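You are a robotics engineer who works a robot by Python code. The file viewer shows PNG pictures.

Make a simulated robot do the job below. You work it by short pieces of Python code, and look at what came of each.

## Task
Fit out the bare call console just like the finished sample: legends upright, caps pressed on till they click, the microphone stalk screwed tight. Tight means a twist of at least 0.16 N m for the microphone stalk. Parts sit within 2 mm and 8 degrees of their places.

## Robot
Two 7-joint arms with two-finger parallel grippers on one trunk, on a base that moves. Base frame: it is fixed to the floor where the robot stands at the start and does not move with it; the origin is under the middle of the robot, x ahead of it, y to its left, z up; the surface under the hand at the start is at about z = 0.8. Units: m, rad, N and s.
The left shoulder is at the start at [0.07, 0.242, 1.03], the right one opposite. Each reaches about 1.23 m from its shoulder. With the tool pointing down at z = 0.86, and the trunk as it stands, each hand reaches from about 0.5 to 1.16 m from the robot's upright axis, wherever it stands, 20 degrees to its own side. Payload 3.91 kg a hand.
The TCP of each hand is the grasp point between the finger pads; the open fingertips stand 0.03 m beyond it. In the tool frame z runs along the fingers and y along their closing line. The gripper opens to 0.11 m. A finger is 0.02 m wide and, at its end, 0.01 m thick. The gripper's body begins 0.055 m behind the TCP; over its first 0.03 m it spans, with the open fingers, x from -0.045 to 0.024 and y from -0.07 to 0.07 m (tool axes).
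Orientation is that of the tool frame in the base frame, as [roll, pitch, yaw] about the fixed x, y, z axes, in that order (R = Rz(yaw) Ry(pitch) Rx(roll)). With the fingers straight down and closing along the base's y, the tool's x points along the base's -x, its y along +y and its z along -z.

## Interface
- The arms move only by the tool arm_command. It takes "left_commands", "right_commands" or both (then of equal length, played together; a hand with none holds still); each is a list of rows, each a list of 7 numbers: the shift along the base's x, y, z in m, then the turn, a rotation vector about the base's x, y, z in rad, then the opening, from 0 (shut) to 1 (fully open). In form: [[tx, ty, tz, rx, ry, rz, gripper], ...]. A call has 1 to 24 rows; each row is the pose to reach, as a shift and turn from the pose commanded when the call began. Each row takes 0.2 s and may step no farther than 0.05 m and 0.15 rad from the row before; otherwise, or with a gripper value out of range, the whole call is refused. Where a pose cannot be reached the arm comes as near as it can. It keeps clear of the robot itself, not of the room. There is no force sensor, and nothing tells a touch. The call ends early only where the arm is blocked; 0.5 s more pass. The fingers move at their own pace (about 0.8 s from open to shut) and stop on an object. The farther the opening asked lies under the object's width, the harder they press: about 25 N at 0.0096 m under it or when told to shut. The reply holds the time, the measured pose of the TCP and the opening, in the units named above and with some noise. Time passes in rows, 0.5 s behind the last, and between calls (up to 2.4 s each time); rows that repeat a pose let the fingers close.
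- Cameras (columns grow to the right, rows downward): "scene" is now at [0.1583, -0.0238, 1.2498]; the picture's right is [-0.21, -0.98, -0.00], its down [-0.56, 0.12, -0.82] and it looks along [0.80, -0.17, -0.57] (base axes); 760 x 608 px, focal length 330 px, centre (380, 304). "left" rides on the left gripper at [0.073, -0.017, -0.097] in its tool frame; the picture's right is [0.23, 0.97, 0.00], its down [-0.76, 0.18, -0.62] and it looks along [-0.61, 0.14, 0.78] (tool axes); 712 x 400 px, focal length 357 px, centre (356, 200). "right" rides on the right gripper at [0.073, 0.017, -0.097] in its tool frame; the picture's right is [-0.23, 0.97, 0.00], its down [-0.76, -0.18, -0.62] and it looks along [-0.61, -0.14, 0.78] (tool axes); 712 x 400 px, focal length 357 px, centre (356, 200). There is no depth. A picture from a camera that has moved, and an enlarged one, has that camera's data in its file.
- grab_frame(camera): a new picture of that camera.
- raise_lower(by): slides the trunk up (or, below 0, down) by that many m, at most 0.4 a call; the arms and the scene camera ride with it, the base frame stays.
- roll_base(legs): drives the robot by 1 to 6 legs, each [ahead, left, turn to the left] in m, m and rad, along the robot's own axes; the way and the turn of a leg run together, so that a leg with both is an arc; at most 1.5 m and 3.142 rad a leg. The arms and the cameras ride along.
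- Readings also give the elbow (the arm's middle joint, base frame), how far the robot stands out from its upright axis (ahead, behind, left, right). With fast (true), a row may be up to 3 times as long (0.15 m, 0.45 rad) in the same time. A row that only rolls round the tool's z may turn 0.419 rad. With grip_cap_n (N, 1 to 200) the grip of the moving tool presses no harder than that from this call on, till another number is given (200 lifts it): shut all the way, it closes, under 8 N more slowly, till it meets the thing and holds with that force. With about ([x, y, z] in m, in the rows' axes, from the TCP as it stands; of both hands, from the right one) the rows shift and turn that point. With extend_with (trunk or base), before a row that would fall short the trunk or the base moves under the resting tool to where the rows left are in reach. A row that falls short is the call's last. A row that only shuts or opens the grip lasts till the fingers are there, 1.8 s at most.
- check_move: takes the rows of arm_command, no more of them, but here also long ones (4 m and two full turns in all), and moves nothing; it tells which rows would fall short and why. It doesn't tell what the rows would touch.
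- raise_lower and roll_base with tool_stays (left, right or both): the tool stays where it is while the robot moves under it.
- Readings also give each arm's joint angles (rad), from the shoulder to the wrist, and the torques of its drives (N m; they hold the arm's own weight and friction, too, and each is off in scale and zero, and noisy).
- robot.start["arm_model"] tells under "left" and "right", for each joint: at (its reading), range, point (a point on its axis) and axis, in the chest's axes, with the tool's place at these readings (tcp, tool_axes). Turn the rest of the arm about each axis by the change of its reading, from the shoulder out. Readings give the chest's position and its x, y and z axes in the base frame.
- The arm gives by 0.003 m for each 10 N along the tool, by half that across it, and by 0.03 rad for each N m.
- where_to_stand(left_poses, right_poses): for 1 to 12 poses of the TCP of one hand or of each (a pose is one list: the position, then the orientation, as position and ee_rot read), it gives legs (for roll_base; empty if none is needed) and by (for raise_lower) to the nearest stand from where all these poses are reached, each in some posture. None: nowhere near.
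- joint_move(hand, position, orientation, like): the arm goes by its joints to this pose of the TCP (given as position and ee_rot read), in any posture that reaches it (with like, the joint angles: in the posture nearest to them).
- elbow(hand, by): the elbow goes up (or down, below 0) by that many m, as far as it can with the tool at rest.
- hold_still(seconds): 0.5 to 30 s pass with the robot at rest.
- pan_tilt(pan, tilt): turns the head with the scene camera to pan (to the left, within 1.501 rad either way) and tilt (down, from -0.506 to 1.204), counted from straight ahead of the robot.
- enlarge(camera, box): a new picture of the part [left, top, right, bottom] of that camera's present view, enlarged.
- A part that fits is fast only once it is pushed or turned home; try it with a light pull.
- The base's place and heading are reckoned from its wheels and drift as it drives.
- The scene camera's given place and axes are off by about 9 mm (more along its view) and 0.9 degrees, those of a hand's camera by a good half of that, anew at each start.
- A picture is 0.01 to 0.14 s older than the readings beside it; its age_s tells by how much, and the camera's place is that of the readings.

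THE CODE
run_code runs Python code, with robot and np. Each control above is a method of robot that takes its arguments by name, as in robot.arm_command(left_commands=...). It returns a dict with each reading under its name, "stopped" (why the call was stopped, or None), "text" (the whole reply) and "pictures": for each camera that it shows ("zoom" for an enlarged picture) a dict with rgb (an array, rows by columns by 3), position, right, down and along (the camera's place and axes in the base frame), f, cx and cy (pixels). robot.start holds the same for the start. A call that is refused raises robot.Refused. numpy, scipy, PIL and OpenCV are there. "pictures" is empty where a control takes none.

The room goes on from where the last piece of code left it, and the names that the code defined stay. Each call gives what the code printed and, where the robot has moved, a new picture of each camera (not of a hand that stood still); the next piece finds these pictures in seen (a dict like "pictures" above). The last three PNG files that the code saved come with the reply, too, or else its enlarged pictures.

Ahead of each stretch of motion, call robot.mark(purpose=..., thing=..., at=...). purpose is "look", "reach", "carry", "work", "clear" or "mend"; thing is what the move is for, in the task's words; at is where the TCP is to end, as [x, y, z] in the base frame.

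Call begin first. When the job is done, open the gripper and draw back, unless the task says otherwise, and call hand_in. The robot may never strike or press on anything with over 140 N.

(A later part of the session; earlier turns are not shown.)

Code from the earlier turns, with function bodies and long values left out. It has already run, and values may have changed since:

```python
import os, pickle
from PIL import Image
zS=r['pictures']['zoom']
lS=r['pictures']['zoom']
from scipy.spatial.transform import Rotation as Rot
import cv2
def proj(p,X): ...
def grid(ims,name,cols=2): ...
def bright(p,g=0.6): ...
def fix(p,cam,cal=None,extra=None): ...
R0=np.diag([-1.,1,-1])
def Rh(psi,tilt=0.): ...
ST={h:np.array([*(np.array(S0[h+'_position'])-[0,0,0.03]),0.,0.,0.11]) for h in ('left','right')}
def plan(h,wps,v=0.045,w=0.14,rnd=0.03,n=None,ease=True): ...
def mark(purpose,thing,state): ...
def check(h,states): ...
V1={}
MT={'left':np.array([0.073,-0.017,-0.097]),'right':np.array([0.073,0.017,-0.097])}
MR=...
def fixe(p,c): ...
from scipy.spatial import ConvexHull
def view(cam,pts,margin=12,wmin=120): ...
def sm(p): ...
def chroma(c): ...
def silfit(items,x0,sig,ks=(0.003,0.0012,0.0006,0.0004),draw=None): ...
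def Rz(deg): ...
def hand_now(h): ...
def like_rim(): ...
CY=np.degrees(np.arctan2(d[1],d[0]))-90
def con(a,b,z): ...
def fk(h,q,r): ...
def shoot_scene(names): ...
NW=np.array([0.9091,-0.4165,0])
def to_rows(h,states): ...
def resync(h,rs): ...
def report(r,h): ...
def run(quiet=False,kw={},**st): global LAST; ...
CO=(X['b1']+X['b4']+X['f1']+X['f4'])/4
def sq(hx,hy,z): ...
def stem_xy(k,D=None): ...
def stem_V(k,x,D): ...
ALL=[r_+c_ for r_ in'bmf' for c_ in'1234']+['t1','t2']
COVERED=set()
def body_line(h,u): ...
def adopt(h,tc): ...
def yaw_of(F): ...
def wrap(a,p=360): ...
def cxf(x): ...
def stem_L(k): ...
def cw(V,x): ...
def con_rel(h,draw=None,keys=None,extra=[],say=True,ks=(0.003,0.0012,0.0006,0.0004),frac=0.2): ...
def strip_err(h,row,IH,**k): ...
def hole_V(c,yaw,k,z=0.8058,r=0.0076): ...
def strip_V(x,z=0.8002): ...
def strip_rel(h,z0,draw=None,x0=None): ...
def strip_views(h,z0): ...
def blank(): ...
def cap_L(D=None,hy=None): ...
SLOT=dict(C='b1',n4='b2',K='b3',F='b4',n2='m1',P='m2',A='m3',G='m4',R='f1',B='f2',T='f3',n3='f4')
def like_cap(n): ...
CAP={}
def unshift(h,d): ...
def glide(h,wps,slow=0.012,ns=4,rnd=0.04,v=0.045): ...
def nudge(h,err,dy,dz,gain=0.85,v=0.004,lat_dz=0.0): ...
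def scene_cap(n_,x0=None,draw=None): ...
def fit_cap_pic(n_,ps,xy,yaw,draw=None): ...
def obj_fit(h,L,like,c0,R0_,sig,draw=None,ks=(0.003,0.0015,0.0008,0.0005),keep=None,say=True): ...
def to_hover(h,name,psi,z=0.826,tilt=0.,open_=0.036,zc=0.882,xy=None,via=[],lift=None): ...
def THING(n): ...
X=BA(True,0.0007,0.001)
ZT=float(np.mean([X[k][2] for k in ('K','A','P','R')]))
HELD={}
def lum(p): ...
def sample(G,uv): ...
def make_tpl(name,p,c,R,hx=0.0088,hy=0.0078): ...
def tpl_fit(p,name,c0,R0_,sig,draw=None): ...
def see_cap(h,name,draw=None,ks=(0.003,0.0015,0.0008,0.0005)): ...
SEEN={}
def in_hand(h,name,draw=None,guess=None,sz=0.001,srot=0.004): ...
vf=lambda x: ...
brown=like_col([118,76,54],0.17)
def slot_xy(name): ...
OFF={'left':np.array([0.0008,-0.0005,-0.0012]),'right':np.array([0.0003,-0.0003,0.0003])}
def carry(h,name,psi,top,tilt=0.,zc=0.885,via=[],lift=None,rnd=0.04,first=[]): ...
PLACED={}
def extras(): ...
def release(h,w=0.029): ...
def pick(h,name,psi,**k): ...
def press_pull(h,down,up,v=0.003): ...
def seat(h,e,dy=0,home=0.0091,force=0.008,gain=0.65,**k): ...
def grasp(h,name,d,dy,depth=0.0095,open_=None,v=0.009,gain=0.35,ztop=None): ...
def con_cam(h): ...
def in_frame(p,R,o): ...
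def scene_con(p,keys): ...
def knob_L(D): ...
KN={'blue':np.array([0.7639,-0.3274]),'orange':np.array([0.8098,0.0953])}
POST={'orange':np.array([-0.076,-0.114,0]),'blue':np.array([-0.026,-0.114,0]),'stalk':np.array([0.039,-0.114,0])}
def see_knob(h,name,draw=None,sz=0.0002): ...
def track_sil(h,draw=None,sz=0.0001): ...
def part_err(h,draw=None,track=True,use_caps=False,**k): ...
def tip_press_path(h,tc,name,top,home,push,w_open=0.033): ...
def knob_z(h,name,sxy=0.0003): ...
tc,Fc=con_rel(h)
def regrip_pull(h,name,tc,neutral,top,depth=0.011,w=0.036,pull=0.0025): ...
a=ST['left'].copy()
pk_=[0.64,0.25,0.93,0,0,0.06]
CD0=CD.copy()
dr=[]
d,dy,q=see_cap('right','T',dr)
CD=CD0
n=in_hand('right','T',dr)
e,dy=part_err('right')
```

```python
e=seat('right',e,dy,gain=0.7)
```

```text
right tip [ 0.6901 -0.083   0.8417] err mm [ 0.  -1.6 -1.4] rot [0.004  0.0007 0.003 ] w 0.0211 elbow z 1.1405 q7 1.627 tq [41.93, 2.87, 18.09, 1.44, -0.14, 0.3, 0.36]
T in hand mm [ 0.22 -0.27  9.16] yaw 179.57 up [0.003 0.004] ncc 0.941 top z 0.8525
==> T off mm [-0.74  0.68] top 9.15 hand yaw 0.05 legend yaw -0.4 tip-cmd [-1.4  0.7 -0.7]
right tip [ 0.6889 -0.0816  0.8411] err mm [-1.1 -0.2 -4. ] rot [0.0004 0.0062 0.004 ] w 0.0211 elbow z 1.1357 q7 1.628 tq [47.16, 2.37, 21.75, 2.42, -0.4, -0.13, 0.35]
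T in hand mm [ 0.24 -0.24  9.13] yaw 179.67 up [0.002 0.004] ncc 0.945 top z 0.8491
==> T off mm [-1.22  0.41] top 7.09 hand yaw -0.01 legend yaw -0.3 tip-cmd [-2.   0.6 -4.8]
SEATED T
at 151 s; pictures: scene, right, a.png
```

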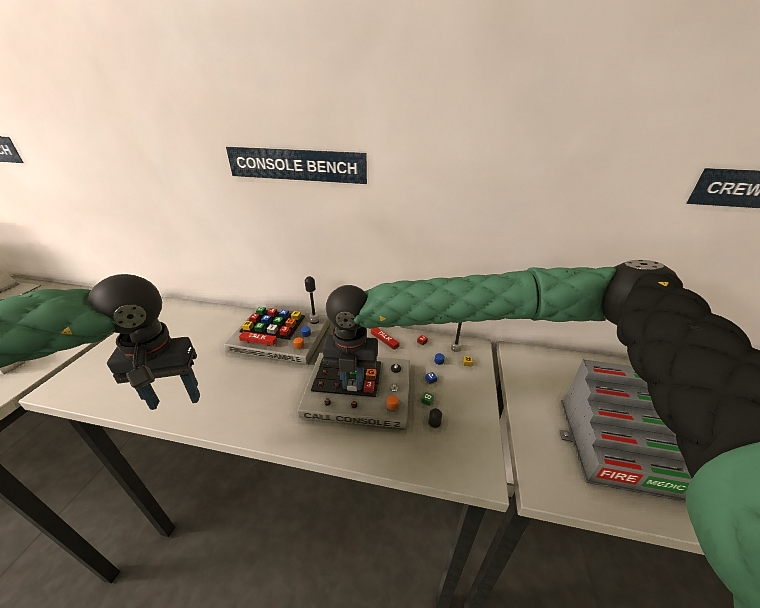

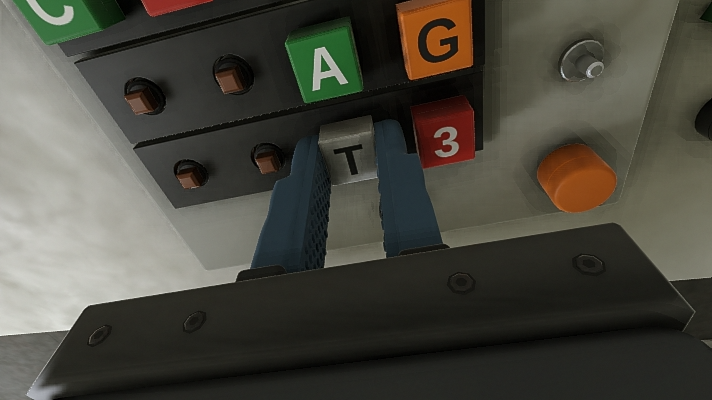

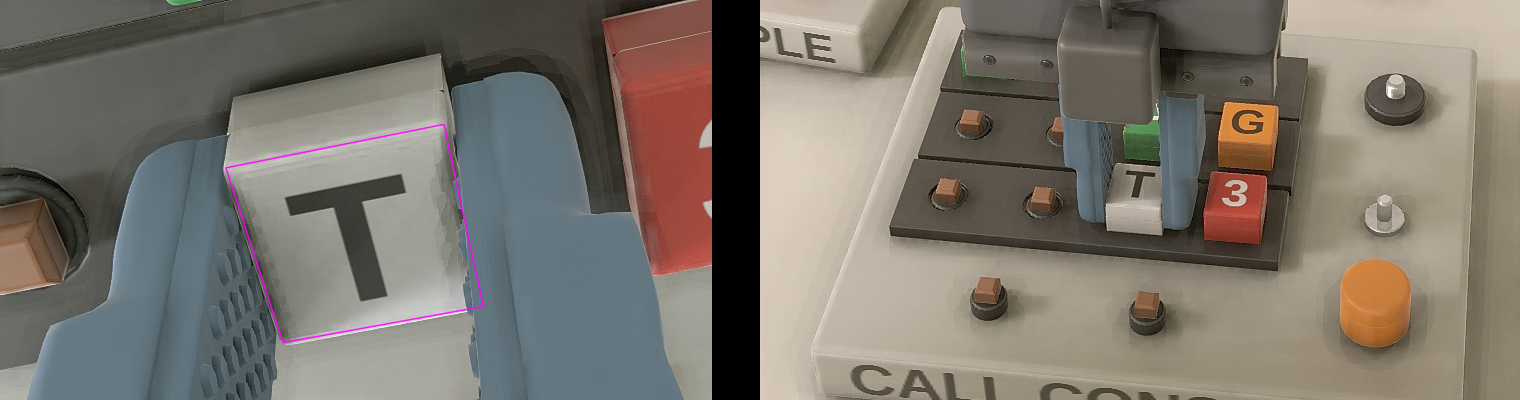

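```python
def see_cap(h,name,draw=None,ks=(0.003,0.0015,0.0008,0.0005)):
    t,F=hand_now(h);L=cap_L(None,0.0497 if name=='TALK' else None);c0=np.array([*CAP[name][:2],ZT]);R0_=Rz(CAP[name][2])
    vf=lambda x: L@(Rz(np.degrees(x[2]))@R0_).T+c0+[x[0],x[1],x[3]]
    p=view(h,vf(np.zeros(4)),14);x,q=silfit([(p,vf,like_cap(name))],np.zeros(4),[.003,.003,.1,.002],ks=ks)
    zs=x[3];zc=np.clip(t[2]-ST[h][2],-0.003,0.003);zz=0.45*np.clip(zs,-0.003,0.003)+0.2*zc
    x,q=silfit([(p,vf,like_cap(name))],[*x[:3],zz],[.003,.003,.1,1e-6],ks=ks[1:],draw=draw)
    c=c0+[x[0],x[1],x[3]];R=Rz(np.degrees(x[2]))@R0_;make_tpl(name,p,c,R,hy=0.022 if name=='TALK' else 0.0078);SEEN[name]=(p,c,R)
    dy=wrap(yaw_of(R)-yaw_of(F),90);print(name,'top minus tip mm',np.round((c-t)*1e3,2),'yaw diff',round(dy,2),q,'z by size',round(zs*1e3,2),'moved',np.round(x[:2]*1e3,1),'ST err',np.round((t-ST[h][:3])*1e3,1));return c-t,dy,q[0]
OFF['right']=np.array([-0.0004,0.0,0.0])
release('right',0.028);pick('right','B',CAP['B'][2]-90)
r=carry('right','B',CY-90,0.0178);e,dy=part_err('right');e=seat('right',e,dy,gain=0.6)
```

```text
right tip [ 0.6444 -0.2521  0.8257] err mm [ 1.  -0.8 -0.3] rot [ 0.0054 -0.0009 -0.0031] w 0.0364 elbow z 1.1424 q7 1.854 tq [32.93, 5.45, 16.61, 3.94, 0.46, 0.43, 0.35]
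B top minus tip mm [ -0.75   1.43 -10.54] yaw diff -0.36 [(108, 177)] z by size 0.76 moved [-0.5  0. ] ST err [ 0.2 -1.4  0.1]
right tip [ 0.6411 -0.2523  0.806 ] err mm [-2.1 -1.4  0.3] rot [0.0039 0.0005 0.0013] w 0.0211 elbow z 1.1356 q7 1.855 tq [33.86, 5.41, 16.64, 4.87, 0.45, 0.44, 0.5]
B in hand mm [-0.72 -0.07  9.82] yaw 90.97 up [ 0.004 -0.003] ncc 0.971 top z 0.8168
right tip [ 0.7028 -0.0458  0.8493] err mm [ 1.2  0.3 -1. ] rot [ 0.0005  0.0015 -0.0008] w 0.021 elbow z 1.1563 q7 0.086 tq [43.63, 1.46, 18.48, 2.96, 0.6, 0.27, 0.34]
B in hand mm [-0.74 -0.1   9.83] yaw 90.66 up [-0.002  0.004] ncc 0.986 top z 0.8605
console fit mm [ 1.33 -0.75  1.35  1.38  2.02 -0.5 ] {'b4': (72, 77), 'm1': (113, 114), 'm2': (95, 95), 'f1': (107, 108), 't1': (83, 94)} tip in console mm [-37.71  19.6    6.97]
==> B off mm [0.21 1.37] top 16.8 hand yaw -0.2 legend yaw 0.5 tip-cmd [ 0.2  1.2 -1. ]
right tip [ 0.7012 -0.0477  0.844 ] err mm [-0.1 -0.9  1.4] rot [ 0.0015  0.0012 -0.0008] w 0.021 elbow z 1.1499 q7 0.086 tq [41.19, 3.46, 15.81, 2.34, 0.67, 0.63, 0.31]
B in hand mm [-0.74 -0.11  9.84] yaw 90.62 up [-0.005  0.001] ncc 0.986 top z 0.854
==> B off mm [-0.52 -0.39] top 10.62 hand yaw -0.21 legend yaw 0.4 tip-cmd [-0.7  0.5  0.5]
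right tip [ 0.7008 -0.0471  0.8424] err mm [-0.5 -0.3 -2.2] rot [0.0005 0.0015 0.0012] w 0.021 elbow z 1.1511 q7 0.084 tq [45.15, 5.78, 18.45, 1.04, -0.14, 0.96, 0.4]
B in hand mm [-0.67 -0.12  9.84] yaw 90.59 up [-0.002  0.004] ncc 0.986 top z 0.8519
==> B off mm [-0.15 -0.07] top 9.41 hand yaw -0.16 legend yaw 0.4 tip-cmd [-0.2  0.7 -2.7]
SEATED B
at 164 s; pictures: scene, right, a.png
```

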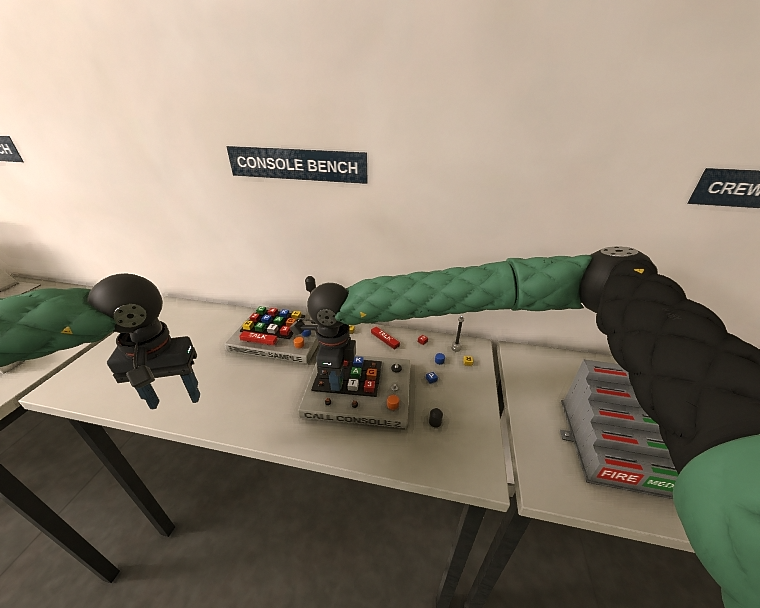

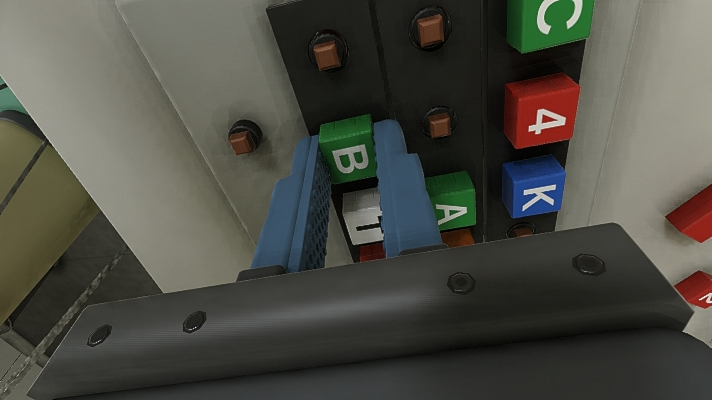

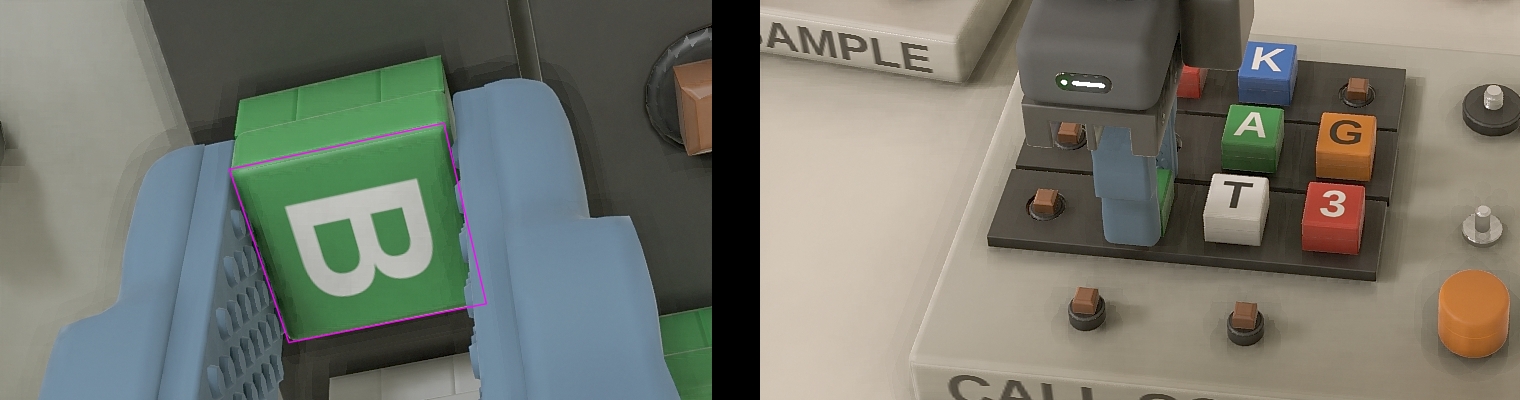

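```python
release('right',0.028);pick('right','P',CAP['P'][2]-90)
r=carry('right','P',CY-90,0.0178);e,dy=part_err('right');e=seat('right',e,dy,gain=0.55)
```

```text
right tip [ 0.7042 -0.2829  0.8259] err mm [-1.2 -0.3 -0.1] rot [-0.0046  0.0027 -0.0025] w 0.0352 elbow z 1.1652 q7 -0.773 tq [35.84, 2.82, 17.81, 2.36, 0.44, 0.29, 0.44]
P top minus tip mm [  0.41   0.06 -10.63] yaw diff -0.16 [(127, 178)] z by size 2.08 moved [-0.9  1. ] ST err [-1.3  0.9  1. ]
right tip [ 0.7049 -0.2818  0.8063] err mm [-0.7  0.8  0.6] rot [-0.0031  0.0051 -0.0005] w 0.0212 elbow z 1.1602 q7 -0.777 tq [36.28, 3.51, 17.55, 2.77, 0.57, 0.29, 0.38]
P in hand mm [-0.12 -0.12  9.62] yaw 89.69 up [-0.001  0.001] ncc 0.984 top z 0.8165
right tip [ 0.7383 -0.0585  0.8494] err mm [ 0.6 -0.7 -1.1] rot [-0.0011 -0.0002  0.0022] w 0.0212 elbow z 1.1592 q7 0.005 tq [44.62, 1.47, 18.14, 2.59, 0.44, 0.36, 0.41]
P in hand mm [-0.11 -0.12  9.61] yaw 89.89 up [-0.006  0.001] ncc 0.983 top z 0.86
console fit mm [ 0.71 -0.7   0.86  2.13  2.12 -0.93] {'b4': (38, 72), 'm1': (104, 108), 'f1': (105, 106), 't1': (70, 95), 't2': (65, 76)} tip in console mm [ 0.6  18.84  7.14]
==> P off mm [ 0.48 -0.04] top 16.75 hand yaw 0.03 legend yaw -0.1 tip-cmd [ 0.  -0.2 -1. ]
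right tip [ 0.7374 -0.0586  0.8443] err mm [-0.1 -0.9  1.4] rot [-0.0004  0.0018  0.0042] w 0.0212 elbow z 1.1559 q7 0.003 tq [45.52, 2.08, 18.22, 2.31, 0.24, 0.34, 0.35]
P in hand mm [-0.1  -0.13  9.6 ] yaw 89.92 up [-0.004  0.002] ncc 0.984 top z 0.8535
==> P off mm [0.21 0.07] top 10.33 hand yaw 0.04 legend yaw -0.0 tip-cmd [-0.  -0.1  0.2]
right tip [ 0.7385 -0.0589  0.8415] err mm [ 0.9 -1.2 -3.4] rot [0.0002 0.0037 0.0012] w 0.0212 elbow z 1.1532 q7 0.003 tq [47.68, 2.33, 20.31, 2.43, 0.24, 0.33, 0.39]
P in hand mm [-0.1  -0.13  9.59] yaw 89.9 up [-0.002  0.003] ncc 0.984 top z 0.8527
==> P off mm [-0.18 -0.04] top 9.11 hand yaw 0.03 legend yaw -0.1 tip-cmd [-0.4 -0.1 -3. ]
SEATED P
at 176 s; pictures: scene, right, a.png
```

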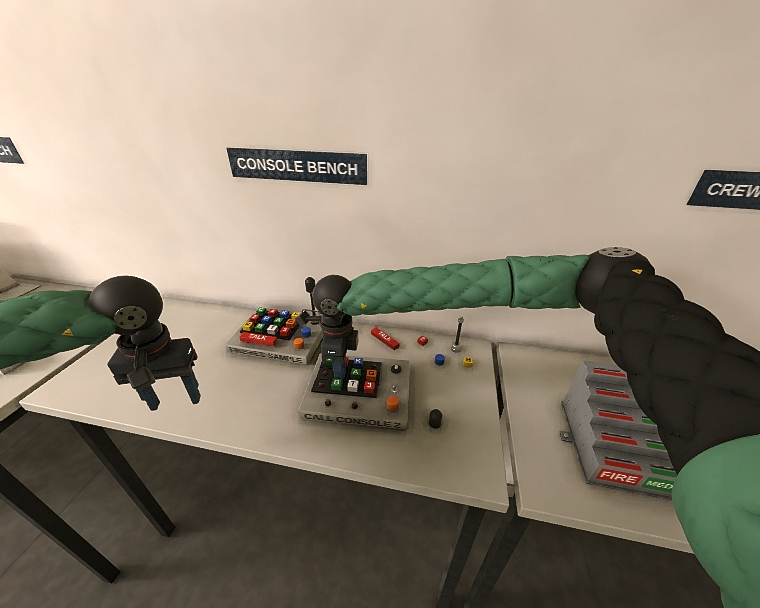

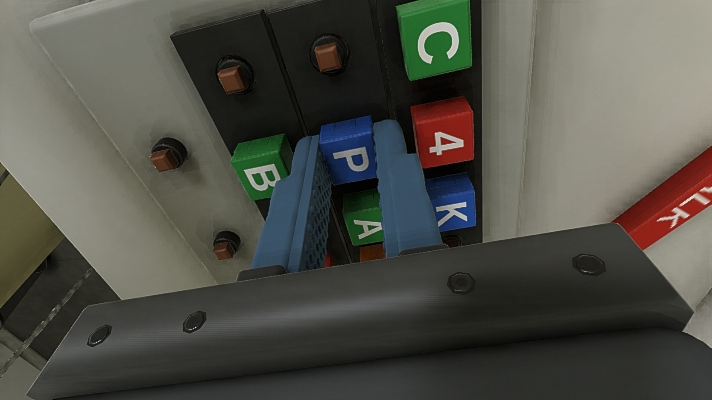

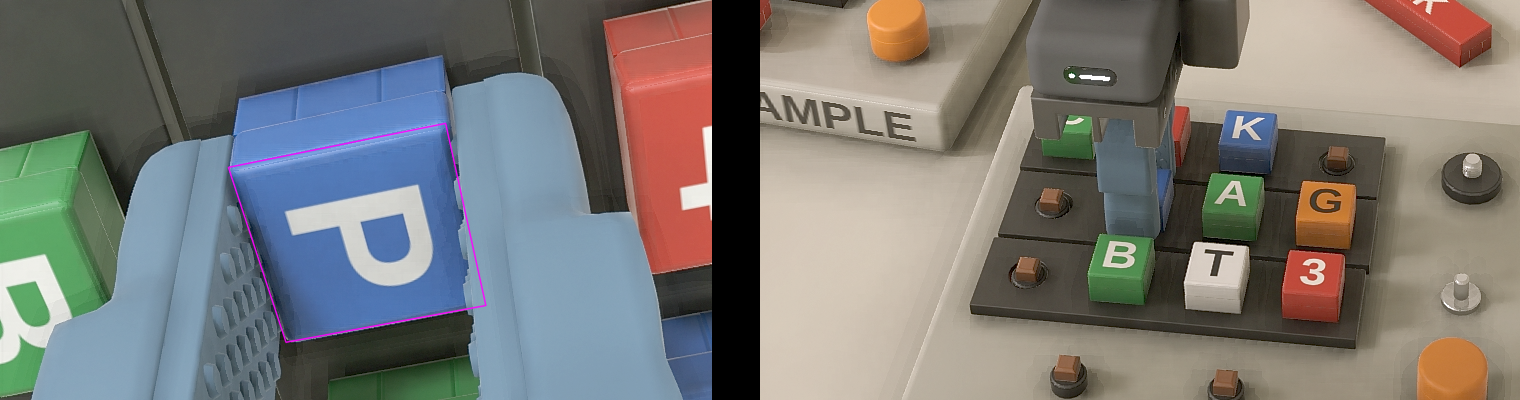

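```python
pS=[fixe(zS,'scene'),fixe(lS,'left')]+[fixe(V1[k],'left') for k in('l_s','l_s2')]
pS.append(view('scene',[[0.96,0.11,0.85],[0.91,0.14,0.85]]))
SO=np.array([*(X['sP']+X['sA'])[:2]/2,0.8425]);SY=-24.
def sw(V,x): return V@Rz(SY+np.degrees(x[3])).T+SO+x[:3]
items=[]
for p in pS:
    for n_ in ('R','B','n3','G','F','C','n2'):
        L=cap_L()+slot_xy(n_)+[0,0,0.0091];uv=proj(p,sw(L,np.zeros(4)).mean(0))
        if 20<uv[0]<690 and 20<uv[1]<380: items.append((p,lambda x,L=L:sw(L,x),like_cap(n_)))
    items.append((p,lambda x:sw(cap_L(None,x[7])+[x[4],x[5],x[6]],x),like_cap('TALK')))
dr=[];x,q=silfit(items,[0,0,0,0,-0.084,0,0.0091,0.0498],[.004,.004,.002,.03,.003,.003,.002,.001],ks=(0.003,0.002,0.0012,0.0008),draw=dr);print(np.round(x*1e3,2),q)
XS=x[:4];sp=sw(POST['stalk'],XS);print('sample stud',sp,'wall',0.96-NW@sp)
ph=view('scene',[sp+[0,0,0.0],sp+[0,0,0.14]]);pst=view('scene',[[0.802,-0.392,0.80],[0.802,-0.392,0.915]])
def ruler(p,xy,zs,r=0.02):
    im=cv2.resize(bright(p,0.7),None,fx=2,fy=2,interpolation=cv2.INTER_CUBIC)
    for z in zs:
        a=2*proj(p,np.array([*xy[:2],z])+np.array([[-0,0,0],[0,0,0]])+np.outer([1,1.3],p['right']*[1,1,0])*r)
        cv2.line(im,tuple(a[0].astype(int)),tuple(a[1].astype(int)),(255,0,255),1);cv2.putText(im,'%d'%round((z-zs[0])*1e3),tuple(a[1].astype(int)+[3,4]),0,0.4,(255,0,255),1)
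    u,v=2*proj(p,[*xy[:2],np.mean(zs)]).astype(int);return im[max(v-330,0):v+330,max(u-150,0):u+200]
grid([ruler(ph,sp,sp[2]-0.008+np.arange(0,0.15,0.01)),ruler(pst,X['stalktop'],0.8002+np.arange(0,0.125,0.01)),dr[0]],'a.png',3)
```

```text
[  9.07  -0.24   1.12  -7.81 -95.23   0.73   8.07  49.61] [(23, 41), (23, 37), (14, 37), (24, 41), (10, 113), (26, 32), (23, 34), (29, 36), (19, 34), (17, 34), (7, 32), (9, 90), (22, 86), (5, 217), (39, 117), (22, 130), (38, 122), (16, 327), (36, 40), (32, 40), (31, 41), (23, 38), (14, 37), (16, 37), (29, 39), (11, 107)]
sample stud [ 0.9721 -0.0104  0.8436] wall 0.07196552733034822
at 176 s; pictures: none, as the robot has not moved
```

```python
SO=SO+XS[:3]*[1,1,0];dr=[]
x,q=silfit(items,[0,0,0,XS[3],-0.084,0,0.0091,0.0498],[.004,.004,.002,.03,.003,.003,.002,.001],ks=(0.003,0.002,0.0012,0.0008),draw=dr);print(np.round(x*1e3,2),q)
XS=x[:4];sp=sw(POST['stalk'],XS);print('sample stud',sp,'wall',0.96-NW@sp)
print(os.path.exists('a.png'),Image.open('a.png').size)
grid([dr[0],dr[-1]],'s1.png')
grid([ruler(ph,sp,sp[2]-0.008+np.arange(0,0.15,0.01)),ruler(pst,X['stalktop'],0.8002+np.arange(0,0.125,0.01))],'s2.png',2)
```

```text
[  1.29  -0.41   0.99  -7.02 -83.79   0.07   9.17  49.48] [(26, 39), (26, 37), (17, 37), (30, 41), (95, 109), (31, 32), (33, 34), (34, 36), (30, 34), (15, 34), (7, 32), (88, 88), (83, 87), (170, 218), (117, 118), (121, 131), (110, 122), (154, 329), (39, 40), (39, 40), (39, 41), (30, 38), (18, 37), (21, 37), (37, 39), (103, 104)]
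sample stud [ 0.9735 -0.0108  0.8435] wall 0.0705325121230892
True (2280, 660)
at 176 s; pictures: s1.png, s2.png
```

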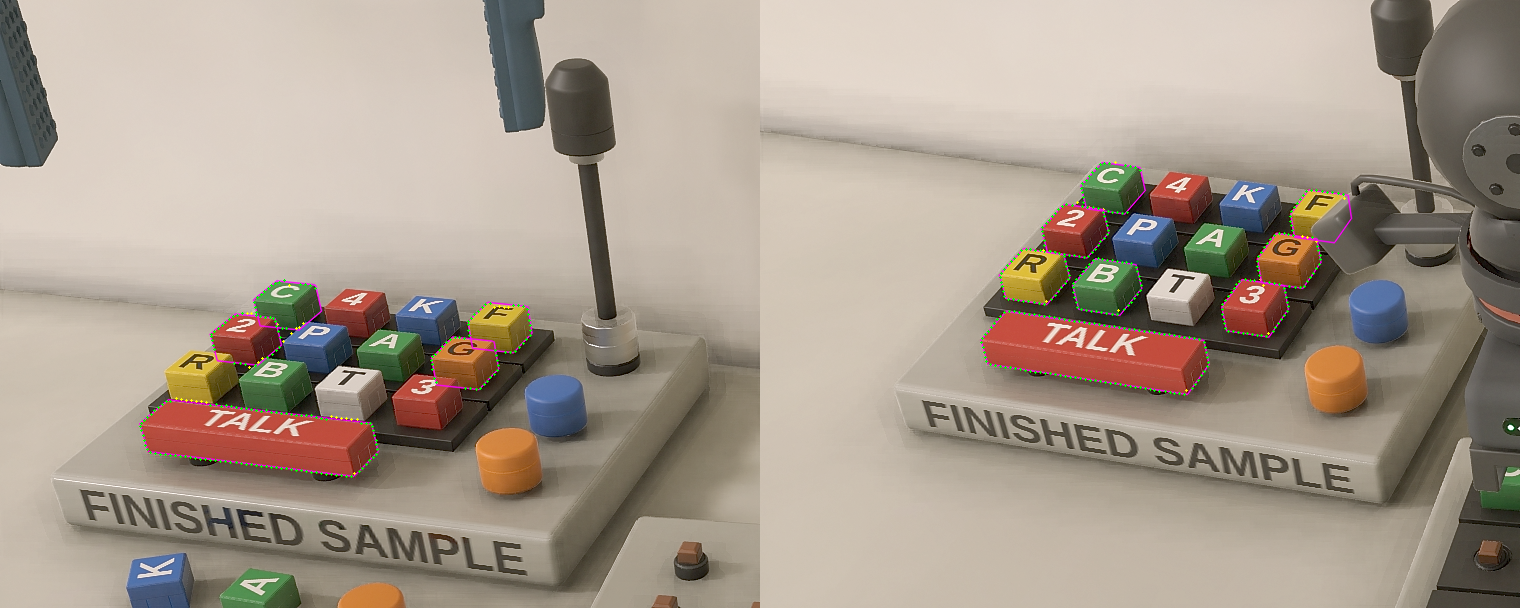

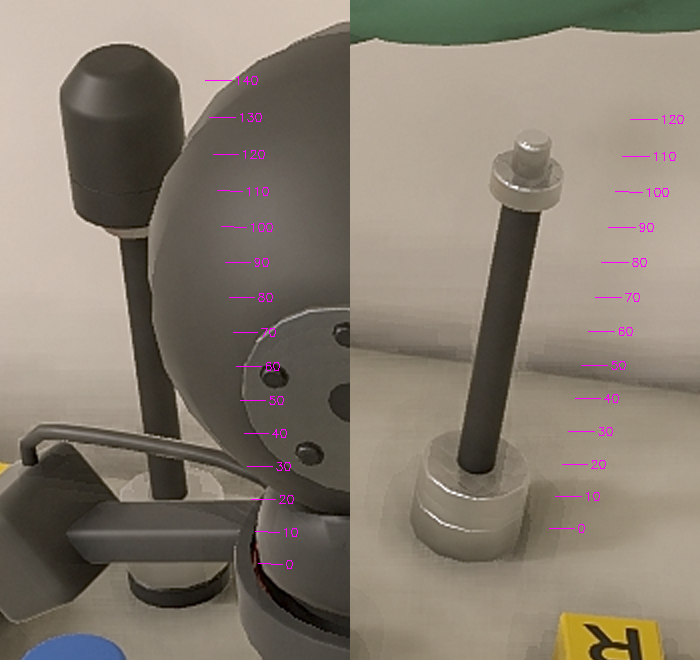

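```python
def boxpts(x,y,z,st=0.006):
    g=[np.linspace(a,b,max(2,int((b-a)/st)+1)) for a,b in(x,y,z)];return np.stack(np.meshgrid(*g),-1).reshape(-1,3)
def gmodel(h,w):
    "points in the upright hand frame (x away from the camera, z up from the fingertips)"
    cy=0.017 if h=='right' else -0.017;hy=max(0.06,w/2+0.016)
    M={'fingers':np.vstack([boxpts((-.01,.01),(s*w/2,s*(w/2+.014))[::s],(0,.085)) for s in(1,-1)]),
       'body':boxpts((-.025,.025),(-hy,hy),(.085,.16)),'box':boxpts((.024,.046),(-.022,.022),(.085,.16)),
       'cam':boxpts((-.105,-.055),(cy-.022,cy+.022),(.108,.165))}
    a=np.linspace(0,2*np.pi,24,endpoint=False);b=np.linspace(-1.4,1.4,9)
    M['wrist']=np.array([[.07*np.cos(i)*np.cos(j),.07*np.sin(i)*np.cos(j),.225+.06*np.sin(j)] for i in a for j in b]);return M
OBST={'sample mic':([0.9735,-0.0108],0.016,0.985),'loose stalk':([0.8025,-0.392],0.009,0.916)}
def clearance(h,states,skip=()):
    best={};S=np.vstack([ST[h],states]);S=np.vstack([S[:-1]+(S[1:]-S[:-1])*t for t in(0.33,0.66,1)])
    for s in S:
        F=Rh(s[3],s[4])@R0
        for k,P in gmodel(h,max(s[5],0.02)).items():
            W=P@F.T+s[:3];d={'wall':(0.959-W@NW).min()}
            for o,(xy,r_,zt) in OBST.items():
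                if o in skip: continue
                d[o]=np.hypot(np.maximum(np.linalg.norm(W[:,:2]-xy,axis=1)-r_,0),np.maximum(W[:,2]-zt,0)).min()
            for o,v in d.items():
                if o not in best or v<best[o][0]: best[o]=(round(float(v),4),k)
    print('clearance',best);return min(v[0] for v in best.values())
def hover_path(h,name,psi,z=0.826,tilt=0.,open_=0.036,zc=0.882,xy=None,via=[],lift=None):
    a=ST[h].copy();xy=CAP[name][:2] if xy is None else xy;hv=[*xy,z,psi,tilt,open_]
    return glide(h,[[*a[:2],lift or zc,*a[3:]]]+via+[[*xy,zc-0.015,psi,tilt,open_],hv],slow=0.008,ns=3)
for tl in(15,20):
    s=hover_path('right','TALK',CAP['TALK'][2]-90,tilt=tl,z=0.828);e_=s[-1].copy();e_[2]=0.806;s2=np.vstack([s,e_]);print(len(s));clearance('right',s2);check('right',s2)
```

```text
11
clearance {'wall': (-0.0043, 'cam'), 'sample mic': (0.0894, 'cam'), 'loose stalk': (0.1135, 'body')}
every row is in reach
12
clearance {'wall': (0.0025, 'cam'), 'sample mic': (0.094, 'cam'), 'loose stalk': (0.1022, 'body')}
every row is in reach
at 176 s; pictures: scene
```

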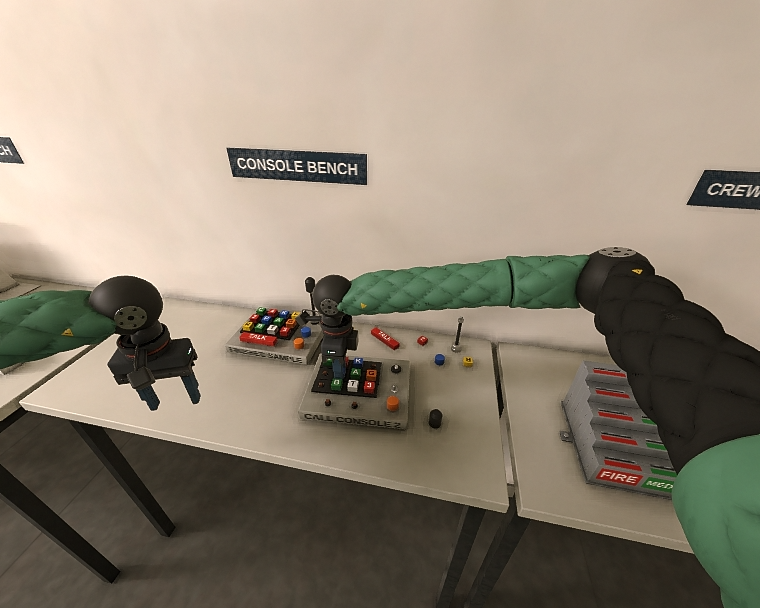

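```python
def cam_cube(h,half=0.0145,back=0.018):
    M=R0@MR[h];c=R0@MT[h]+[0,0,0.03]-back*M[:,2];return boxpts((-half,half),(-half,half),(-half-.003,half+.003),0.007)@M.T+c
gm0=gmodel
def gmodel(h,w):
    M=gm0(h,w);M['cam']=cam_cube(h);return M
ims=[]
for h in('right','left'):
    t,F=hand_now(h);G=gmodel(h,ST[h][5] if h=='left' else 0.021);p=view('scene',np.vstack(list(G.values()))@F.T+t);im=bright(p).copy()
    for k,P in G.items():
        uv=proj(p,P@F.T+t);cv2.polylines(im,[uv[ConvexHull(uv).vertices].astype(np.int32)],True,(255,0,255),1)
    ims.append(im)
grid(ims,'a.png')
for tl in(20,25):
    s=hover_path('right','TALK',CAP['TALK'][2]-90,tilt=tl,z=0.828);e_=s[-1].copy();e_[2]=0.806;s2=np.vstack([s,e_]);clearance('right',s2)
check('right',s2)
```

```text
clearance {'wall': (0.0117, 'cam'), 'sample mic': (0.1121, 'cam'), 'loose stalk': (0.1022, 'body')}
clearance {'wall': (0.0205, 'cam'), 'sample mic': (0.1173, 'cam'), 'loose stalk': (0.091, 'body')}
every row is in reach
at 176 s; pictures: scene, a.png
```

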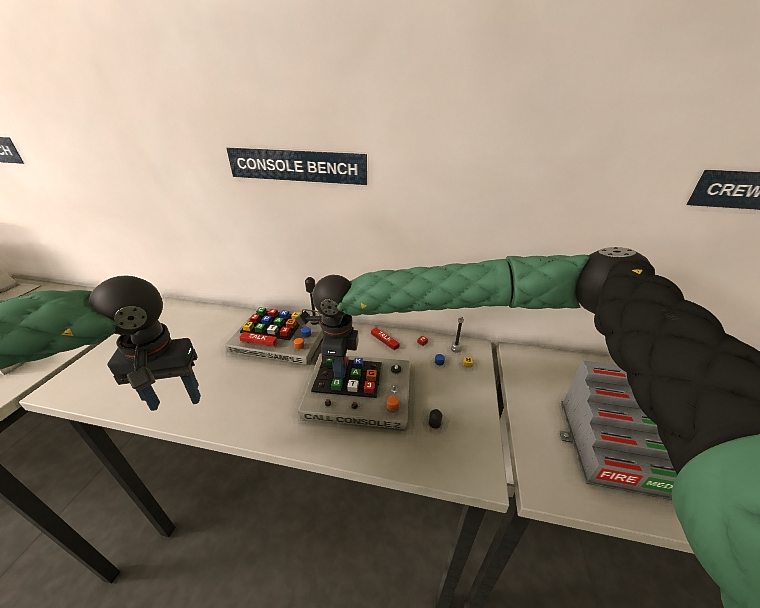

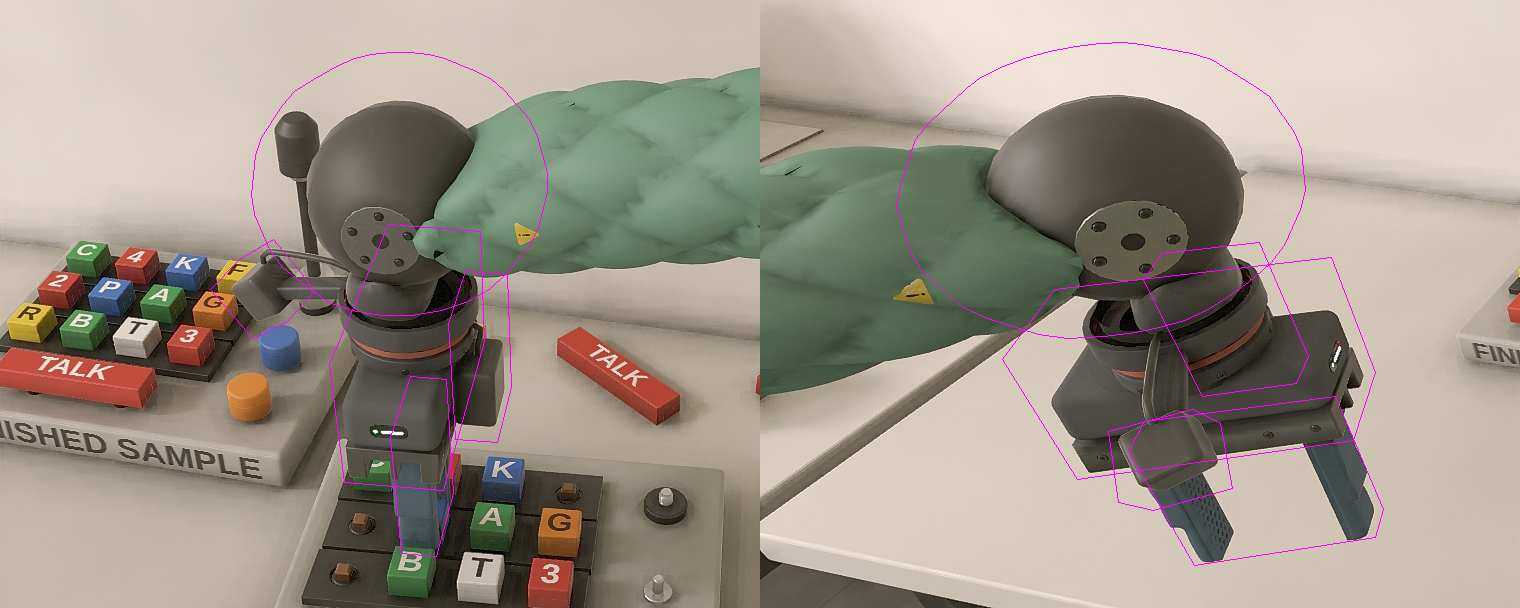

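```python
release('right',0.028)
to_hover('right','TALK',CAP['TALK'][2]-90,tilt=22,z=0.828)
dr=[];d,dy,q=see_cap('right','TALK',dr);grid(dr,'a.png',1)
```

```text
right tip [ 0.8834 -0.205   0.8269] err mm [-0.8 -0.7 -1.1] rot [ 0.0004  0.006  -0.0008] w 0.035 elbow z 1.1241 q7 0.421 tq [44.31, 5.52, 18.71, 3.58, 0.31, 0.0, 0.43]
TALK top minus tip mm [  0.03   0.69 -12.84] yaw diff 0.25 [(167, 169)] z by size 1.68 moved [-1.3 -0.2] ST err [-1.4 -0.9  1. ]
at 180 s; pictures: scene, right, a.png
```

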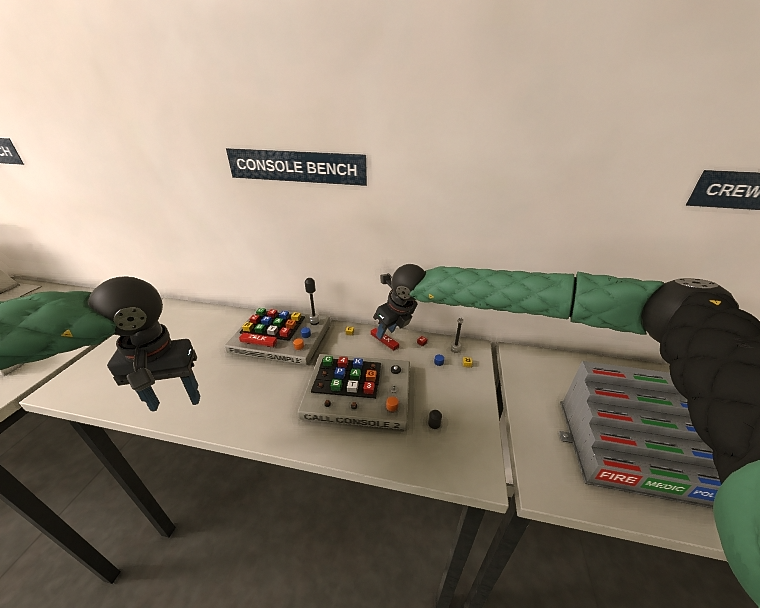

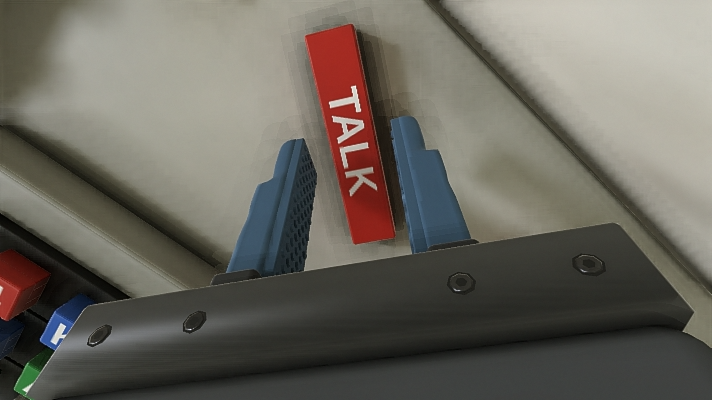

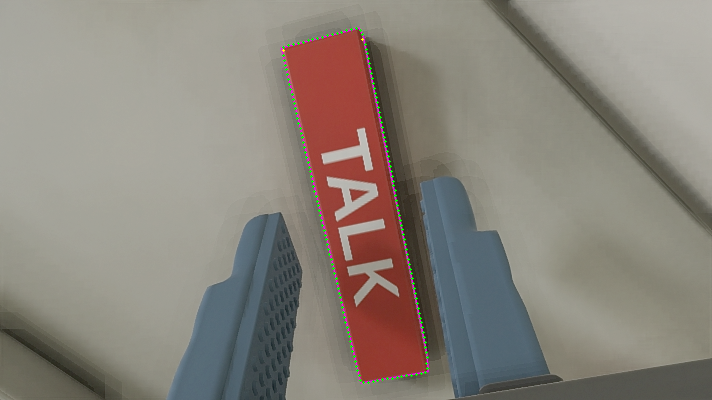

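```python
r=grasp('right','TALK',d,dy,depth=0.0085);dr=[];n=in_hand('right','TALK',dr);assert n>0.9 and 0.019<r['right_grip_width']<0.023
r=carry('right','TALK',CY-90,0.0178,tilt=22);e,dy=part_err('right',dr,use_caps=True);grid(dr[:2],'a.png')
```

```text
right tip [ 0.8845 -0.2073  0.8046] err mm [ 0.3 -3.3 -2. ] rot [0.003  0.0052 0.0059] w 0.0211 elbow z 1.1163 q7 0.407 tq [43.97, 4.64, 18.72, 3.51, 0.33, -0.03, 0.45]
TALK in hand mm [-4.33 -0.07  8.29] yaw 90.16 up [-0.     0.002] ncc 0.966 top z 0.816
right tip [ 0.6514 -0.0501  0.8504] err mm [-0.4 -0.7 -0.5] rot [-0.0027  0.0013 -0.0036] w 0.0211 elbow z 1.1258 q7 0.117 tq [37.16, 4.65, 16.96, 4.86, 0.36, -0.03, 0.43]
TALK in hand mm [-4.32 -0.04  8.31] yaw 90.2 up [-0.008  0.004] ncc 0.986 top z 0.8613
console fit mm [-0.07  0.58  3.2   3.92  7.38 14.16] {'b4': (103, 103), 'K': (159, 225), 'A': (172, 206), 'n4': (111, 223), 'B': (72, 189), 'P': (140, 208)} tip in console mm [-83.19  -0.52   5.1 ]
==> TALK off mm [0.61 0.43] top 14.42 hand yaw -0.34 legend yaw -0.1 tip-cmd [ 0.4  0.1 -3.4]
at 185 s; pictures: scene, right, a.png
```

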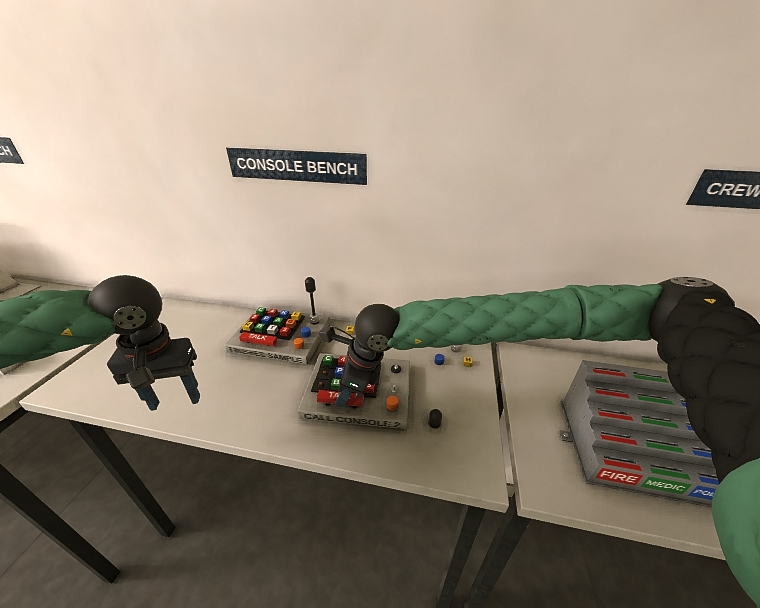

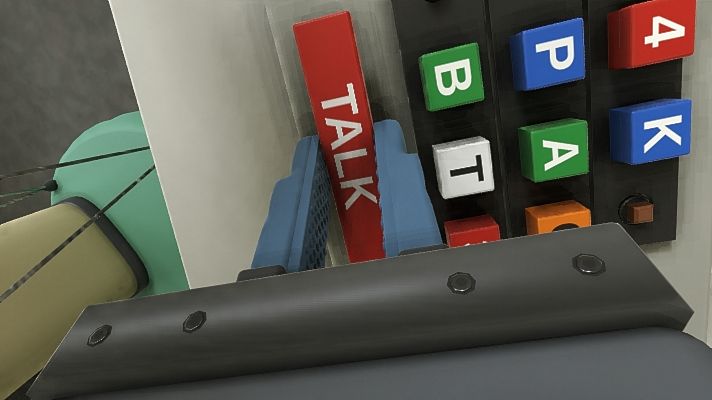

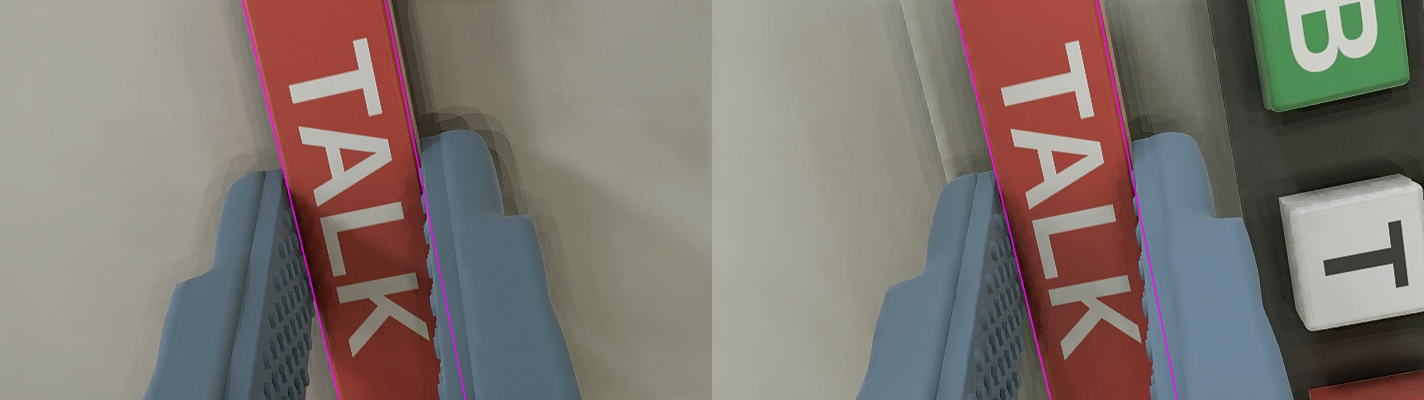

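```python
def con_rel(h,draw=None,keys=None,extra=[],say=True,ks=(0.003,0.0012,0.0006,0.0004),frac=0.2):
    b=fix(robot.grab_frame(camera=h)['pictures'][h],h);items=[];ks_=[];x0=np.r_[np.zeros(6),0.0109]
    for k in (ALL if keys is None else keys):
        if k in COVERED: continue
        V=cw(stem_L(k),x0);u,v=proj(b,V.mean(0))
        if not(8<u<704 and 6<v<body_line(h,u)-6): continue
        p=view(h,V,15);uv=proj(p,V[-4:].mean(0));i,j=int(uv[1]),int(uv[0])
        pat=sm(p)[max(i-35,0):i+35,max(j-35,0):j+35]
        if pat.size==0 or (brown(pat)>0.6).mean()<frac or k==SLOT.get(HELD[h]['name']) or (HELD[h]['name']=='TALK' and k[0]=='t'): continue
        items.append((p,lambda x,k=k:cw(stem_L(k),x),brown));ks_.append(k)
    for k,L,like in extra:
        V=cw(L,x0);u,v=proj(b,V.mean(0))
        if not(8<u<704 and 10<v<body_line(h,u)-12): continue
        items.append((view(h,V,15),lambda x,k=k:cw(cap_L([x[6],0.015,0.0007],x[6]+0.039 if k=='TALK' else None)+PLACED[k],x),like));ks_.append(k)
    x,q=silfit(items,x0,[.003,.003,.003,.0005,.0002,.0002,.0003],ks=ks,draw=draw)
    t,F=hand_now(h);R,o=cxf(x)
    tc=R.T@(t-o);Fc=R.T@F
    if say: print('console fit mm',np.round(x*1e3,2),dict(zip(ks_,q)),'tip in console mm',np.round(tc*1e3,2))
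    return tc,Fc
def scene_part(L,like,nom,keys,caps,draw=None,sig=(.003,.003,.003,.02,.01,.01)):
    "pose of a part in the console frame, from the scene camera"
    p=view('scene',CO+Rz(CY)@(nom*[.5,.5,1]+[-0.02,0,0]))
    items=[(p,lambda x,k=k:cw(stem_L(k),x),brown) for k in keys]+[(p,lambda x,k=k:cw(cap_L()+PLACED[k],x),like_cap(k)) for k in caps]
    items.append((p,lambda x:cw(L@Rot.from_rotvec([x[10],x[11],x[9]]).as_matrix().T+nom+x[6:9],x),like))
    x,q=silfit(items,np.zeros(12),[.003,.003,.0002,.0005,.0002,.0002,*sig],ks=(0.003,0.002,0.0012,0.001),draw=draw)
    print('scene: console',np.round(x[:6]*1e3,2),'part',np.round((x[6:9]+nom*[0,0,1])*1e3,2),'yaw,roll,pitch',np.round(np.degrees(x[9:]),2),q);return x
dr=[];e,dy=part_err('right',None,use_caps=True)
x=scene_part(cap_L(None,0.0497),like_cap('TALK'),np.array([-0.084,0,e[2]]),['f1','m1'],['C'],dr,sig=(.003,.003,1e-5,.02,.01,.001));grid(dr,'a.png',1)
print(Fc_:=None)
```

```text
TALK in hand mm [-4.33 -0.04  8.32] yaw 90.21 up [-0.008  0.004] ncc 0.986 top z 0.8613
console fit mm [ 0.33  0.14  1.89  3.13  2.38  2.18 10.86] {'b4': (104, 104), 'K': (187, 227), 'A': (180, 206), 'n4': (140, 225), 'B': (102, 191), 'P': (154, 208)} tip in console mm [-83.64  -0.3    7.49]
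==> TALK off mm [0.28 0.64] top 16.81 hand yaw -0.29 legend yaw -0.1 tip-cmd [ 0.1  0.5 -1. ]
scene: console [-2.22 -0.34  3.01  0.05 -0.   -0.  ] part [ 1.43  0.33 16.81] yaw,roll,pitch [-0.04  0.37 -0.01] [(7, 18), (10, 18), (36, 43), (98, 136)]
None
at 185 s; pictures: a.png
```

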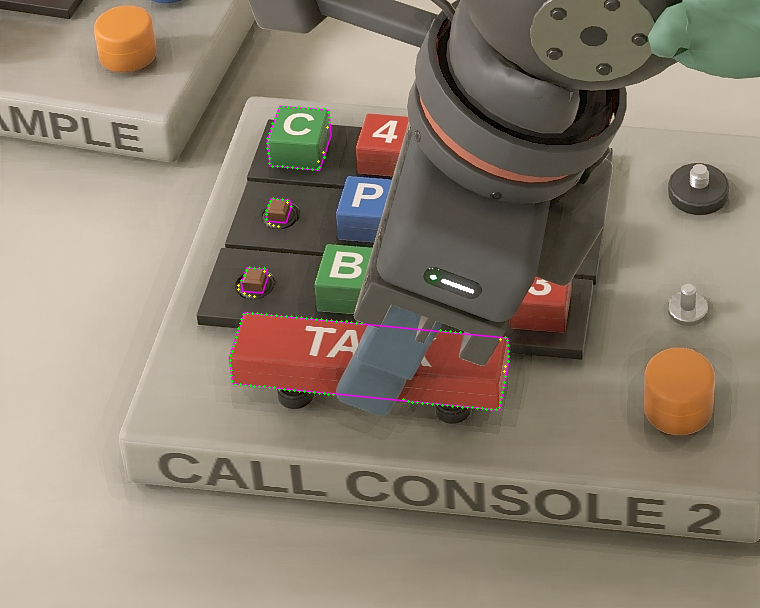

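```python
e=np.array([0.0006,0.0005,0.0173]);a=ST['right'];mark('work','TALK cap',[*a[:2],a[2]-0.008,a[3],a[4],0])
r=run(right=nudge('right',e,0,0.0091-e[2],gain=0.7,v=0.003))
dr=[];e,dy=part_err('right',None,use_caps=True)
x=scene_part(cap_L(None,0.0497),like_cap('TALK'),np.array([-0.084,0,e[2]]),['f1','m1'],['C'],dr,sig=(.003,.003,1e-5,.02,.01,.001));grid(dr,'a.png',1)
```

```text
right tip [ 0.6507 -0.0498  0.8438] err mm [-0.6 -0.2  1.1] rot [-0.0027  0.0013 -0.0046] w 0.0211 elbow z 1.1202 q7 0.115 tq [35.31, 4.83, 15.78, 3.81, 0.46, 0.14, 0.32]
TALK in hand mm [-4.33 -0.04  8.32] yaw 90.21 up [-0.007  0.003] ncc 0.986 top z 0.853
console fit mm [ 0.17 -0.64  0.57  2.02  3.18  0.99 10.86] {'K': (180, 233), 'A': (186, 209), 'n4': (106, 227), 'B': (98, 193), 'P': (156, 210)} tip in console mm [-84.31  -1.15   0.58]
==> TALK off mm [-0.36 -0.2 ] top 9.91 hand yaw -0.31 legend yaw -0.1 tip-cmd [-0.3  0.1  0.3]
scene: console [-1.39 -0.32  2.26  0.08 -0.   -0.  ] part [ 0.44 -0.66  9.91] yaw,roll,pitch [ 0.05  0.51 -0.01] [(8, 18), (10, 18), (35, 43), (98, 136)]
at 186 s; pictures: scene, right, a.png
```

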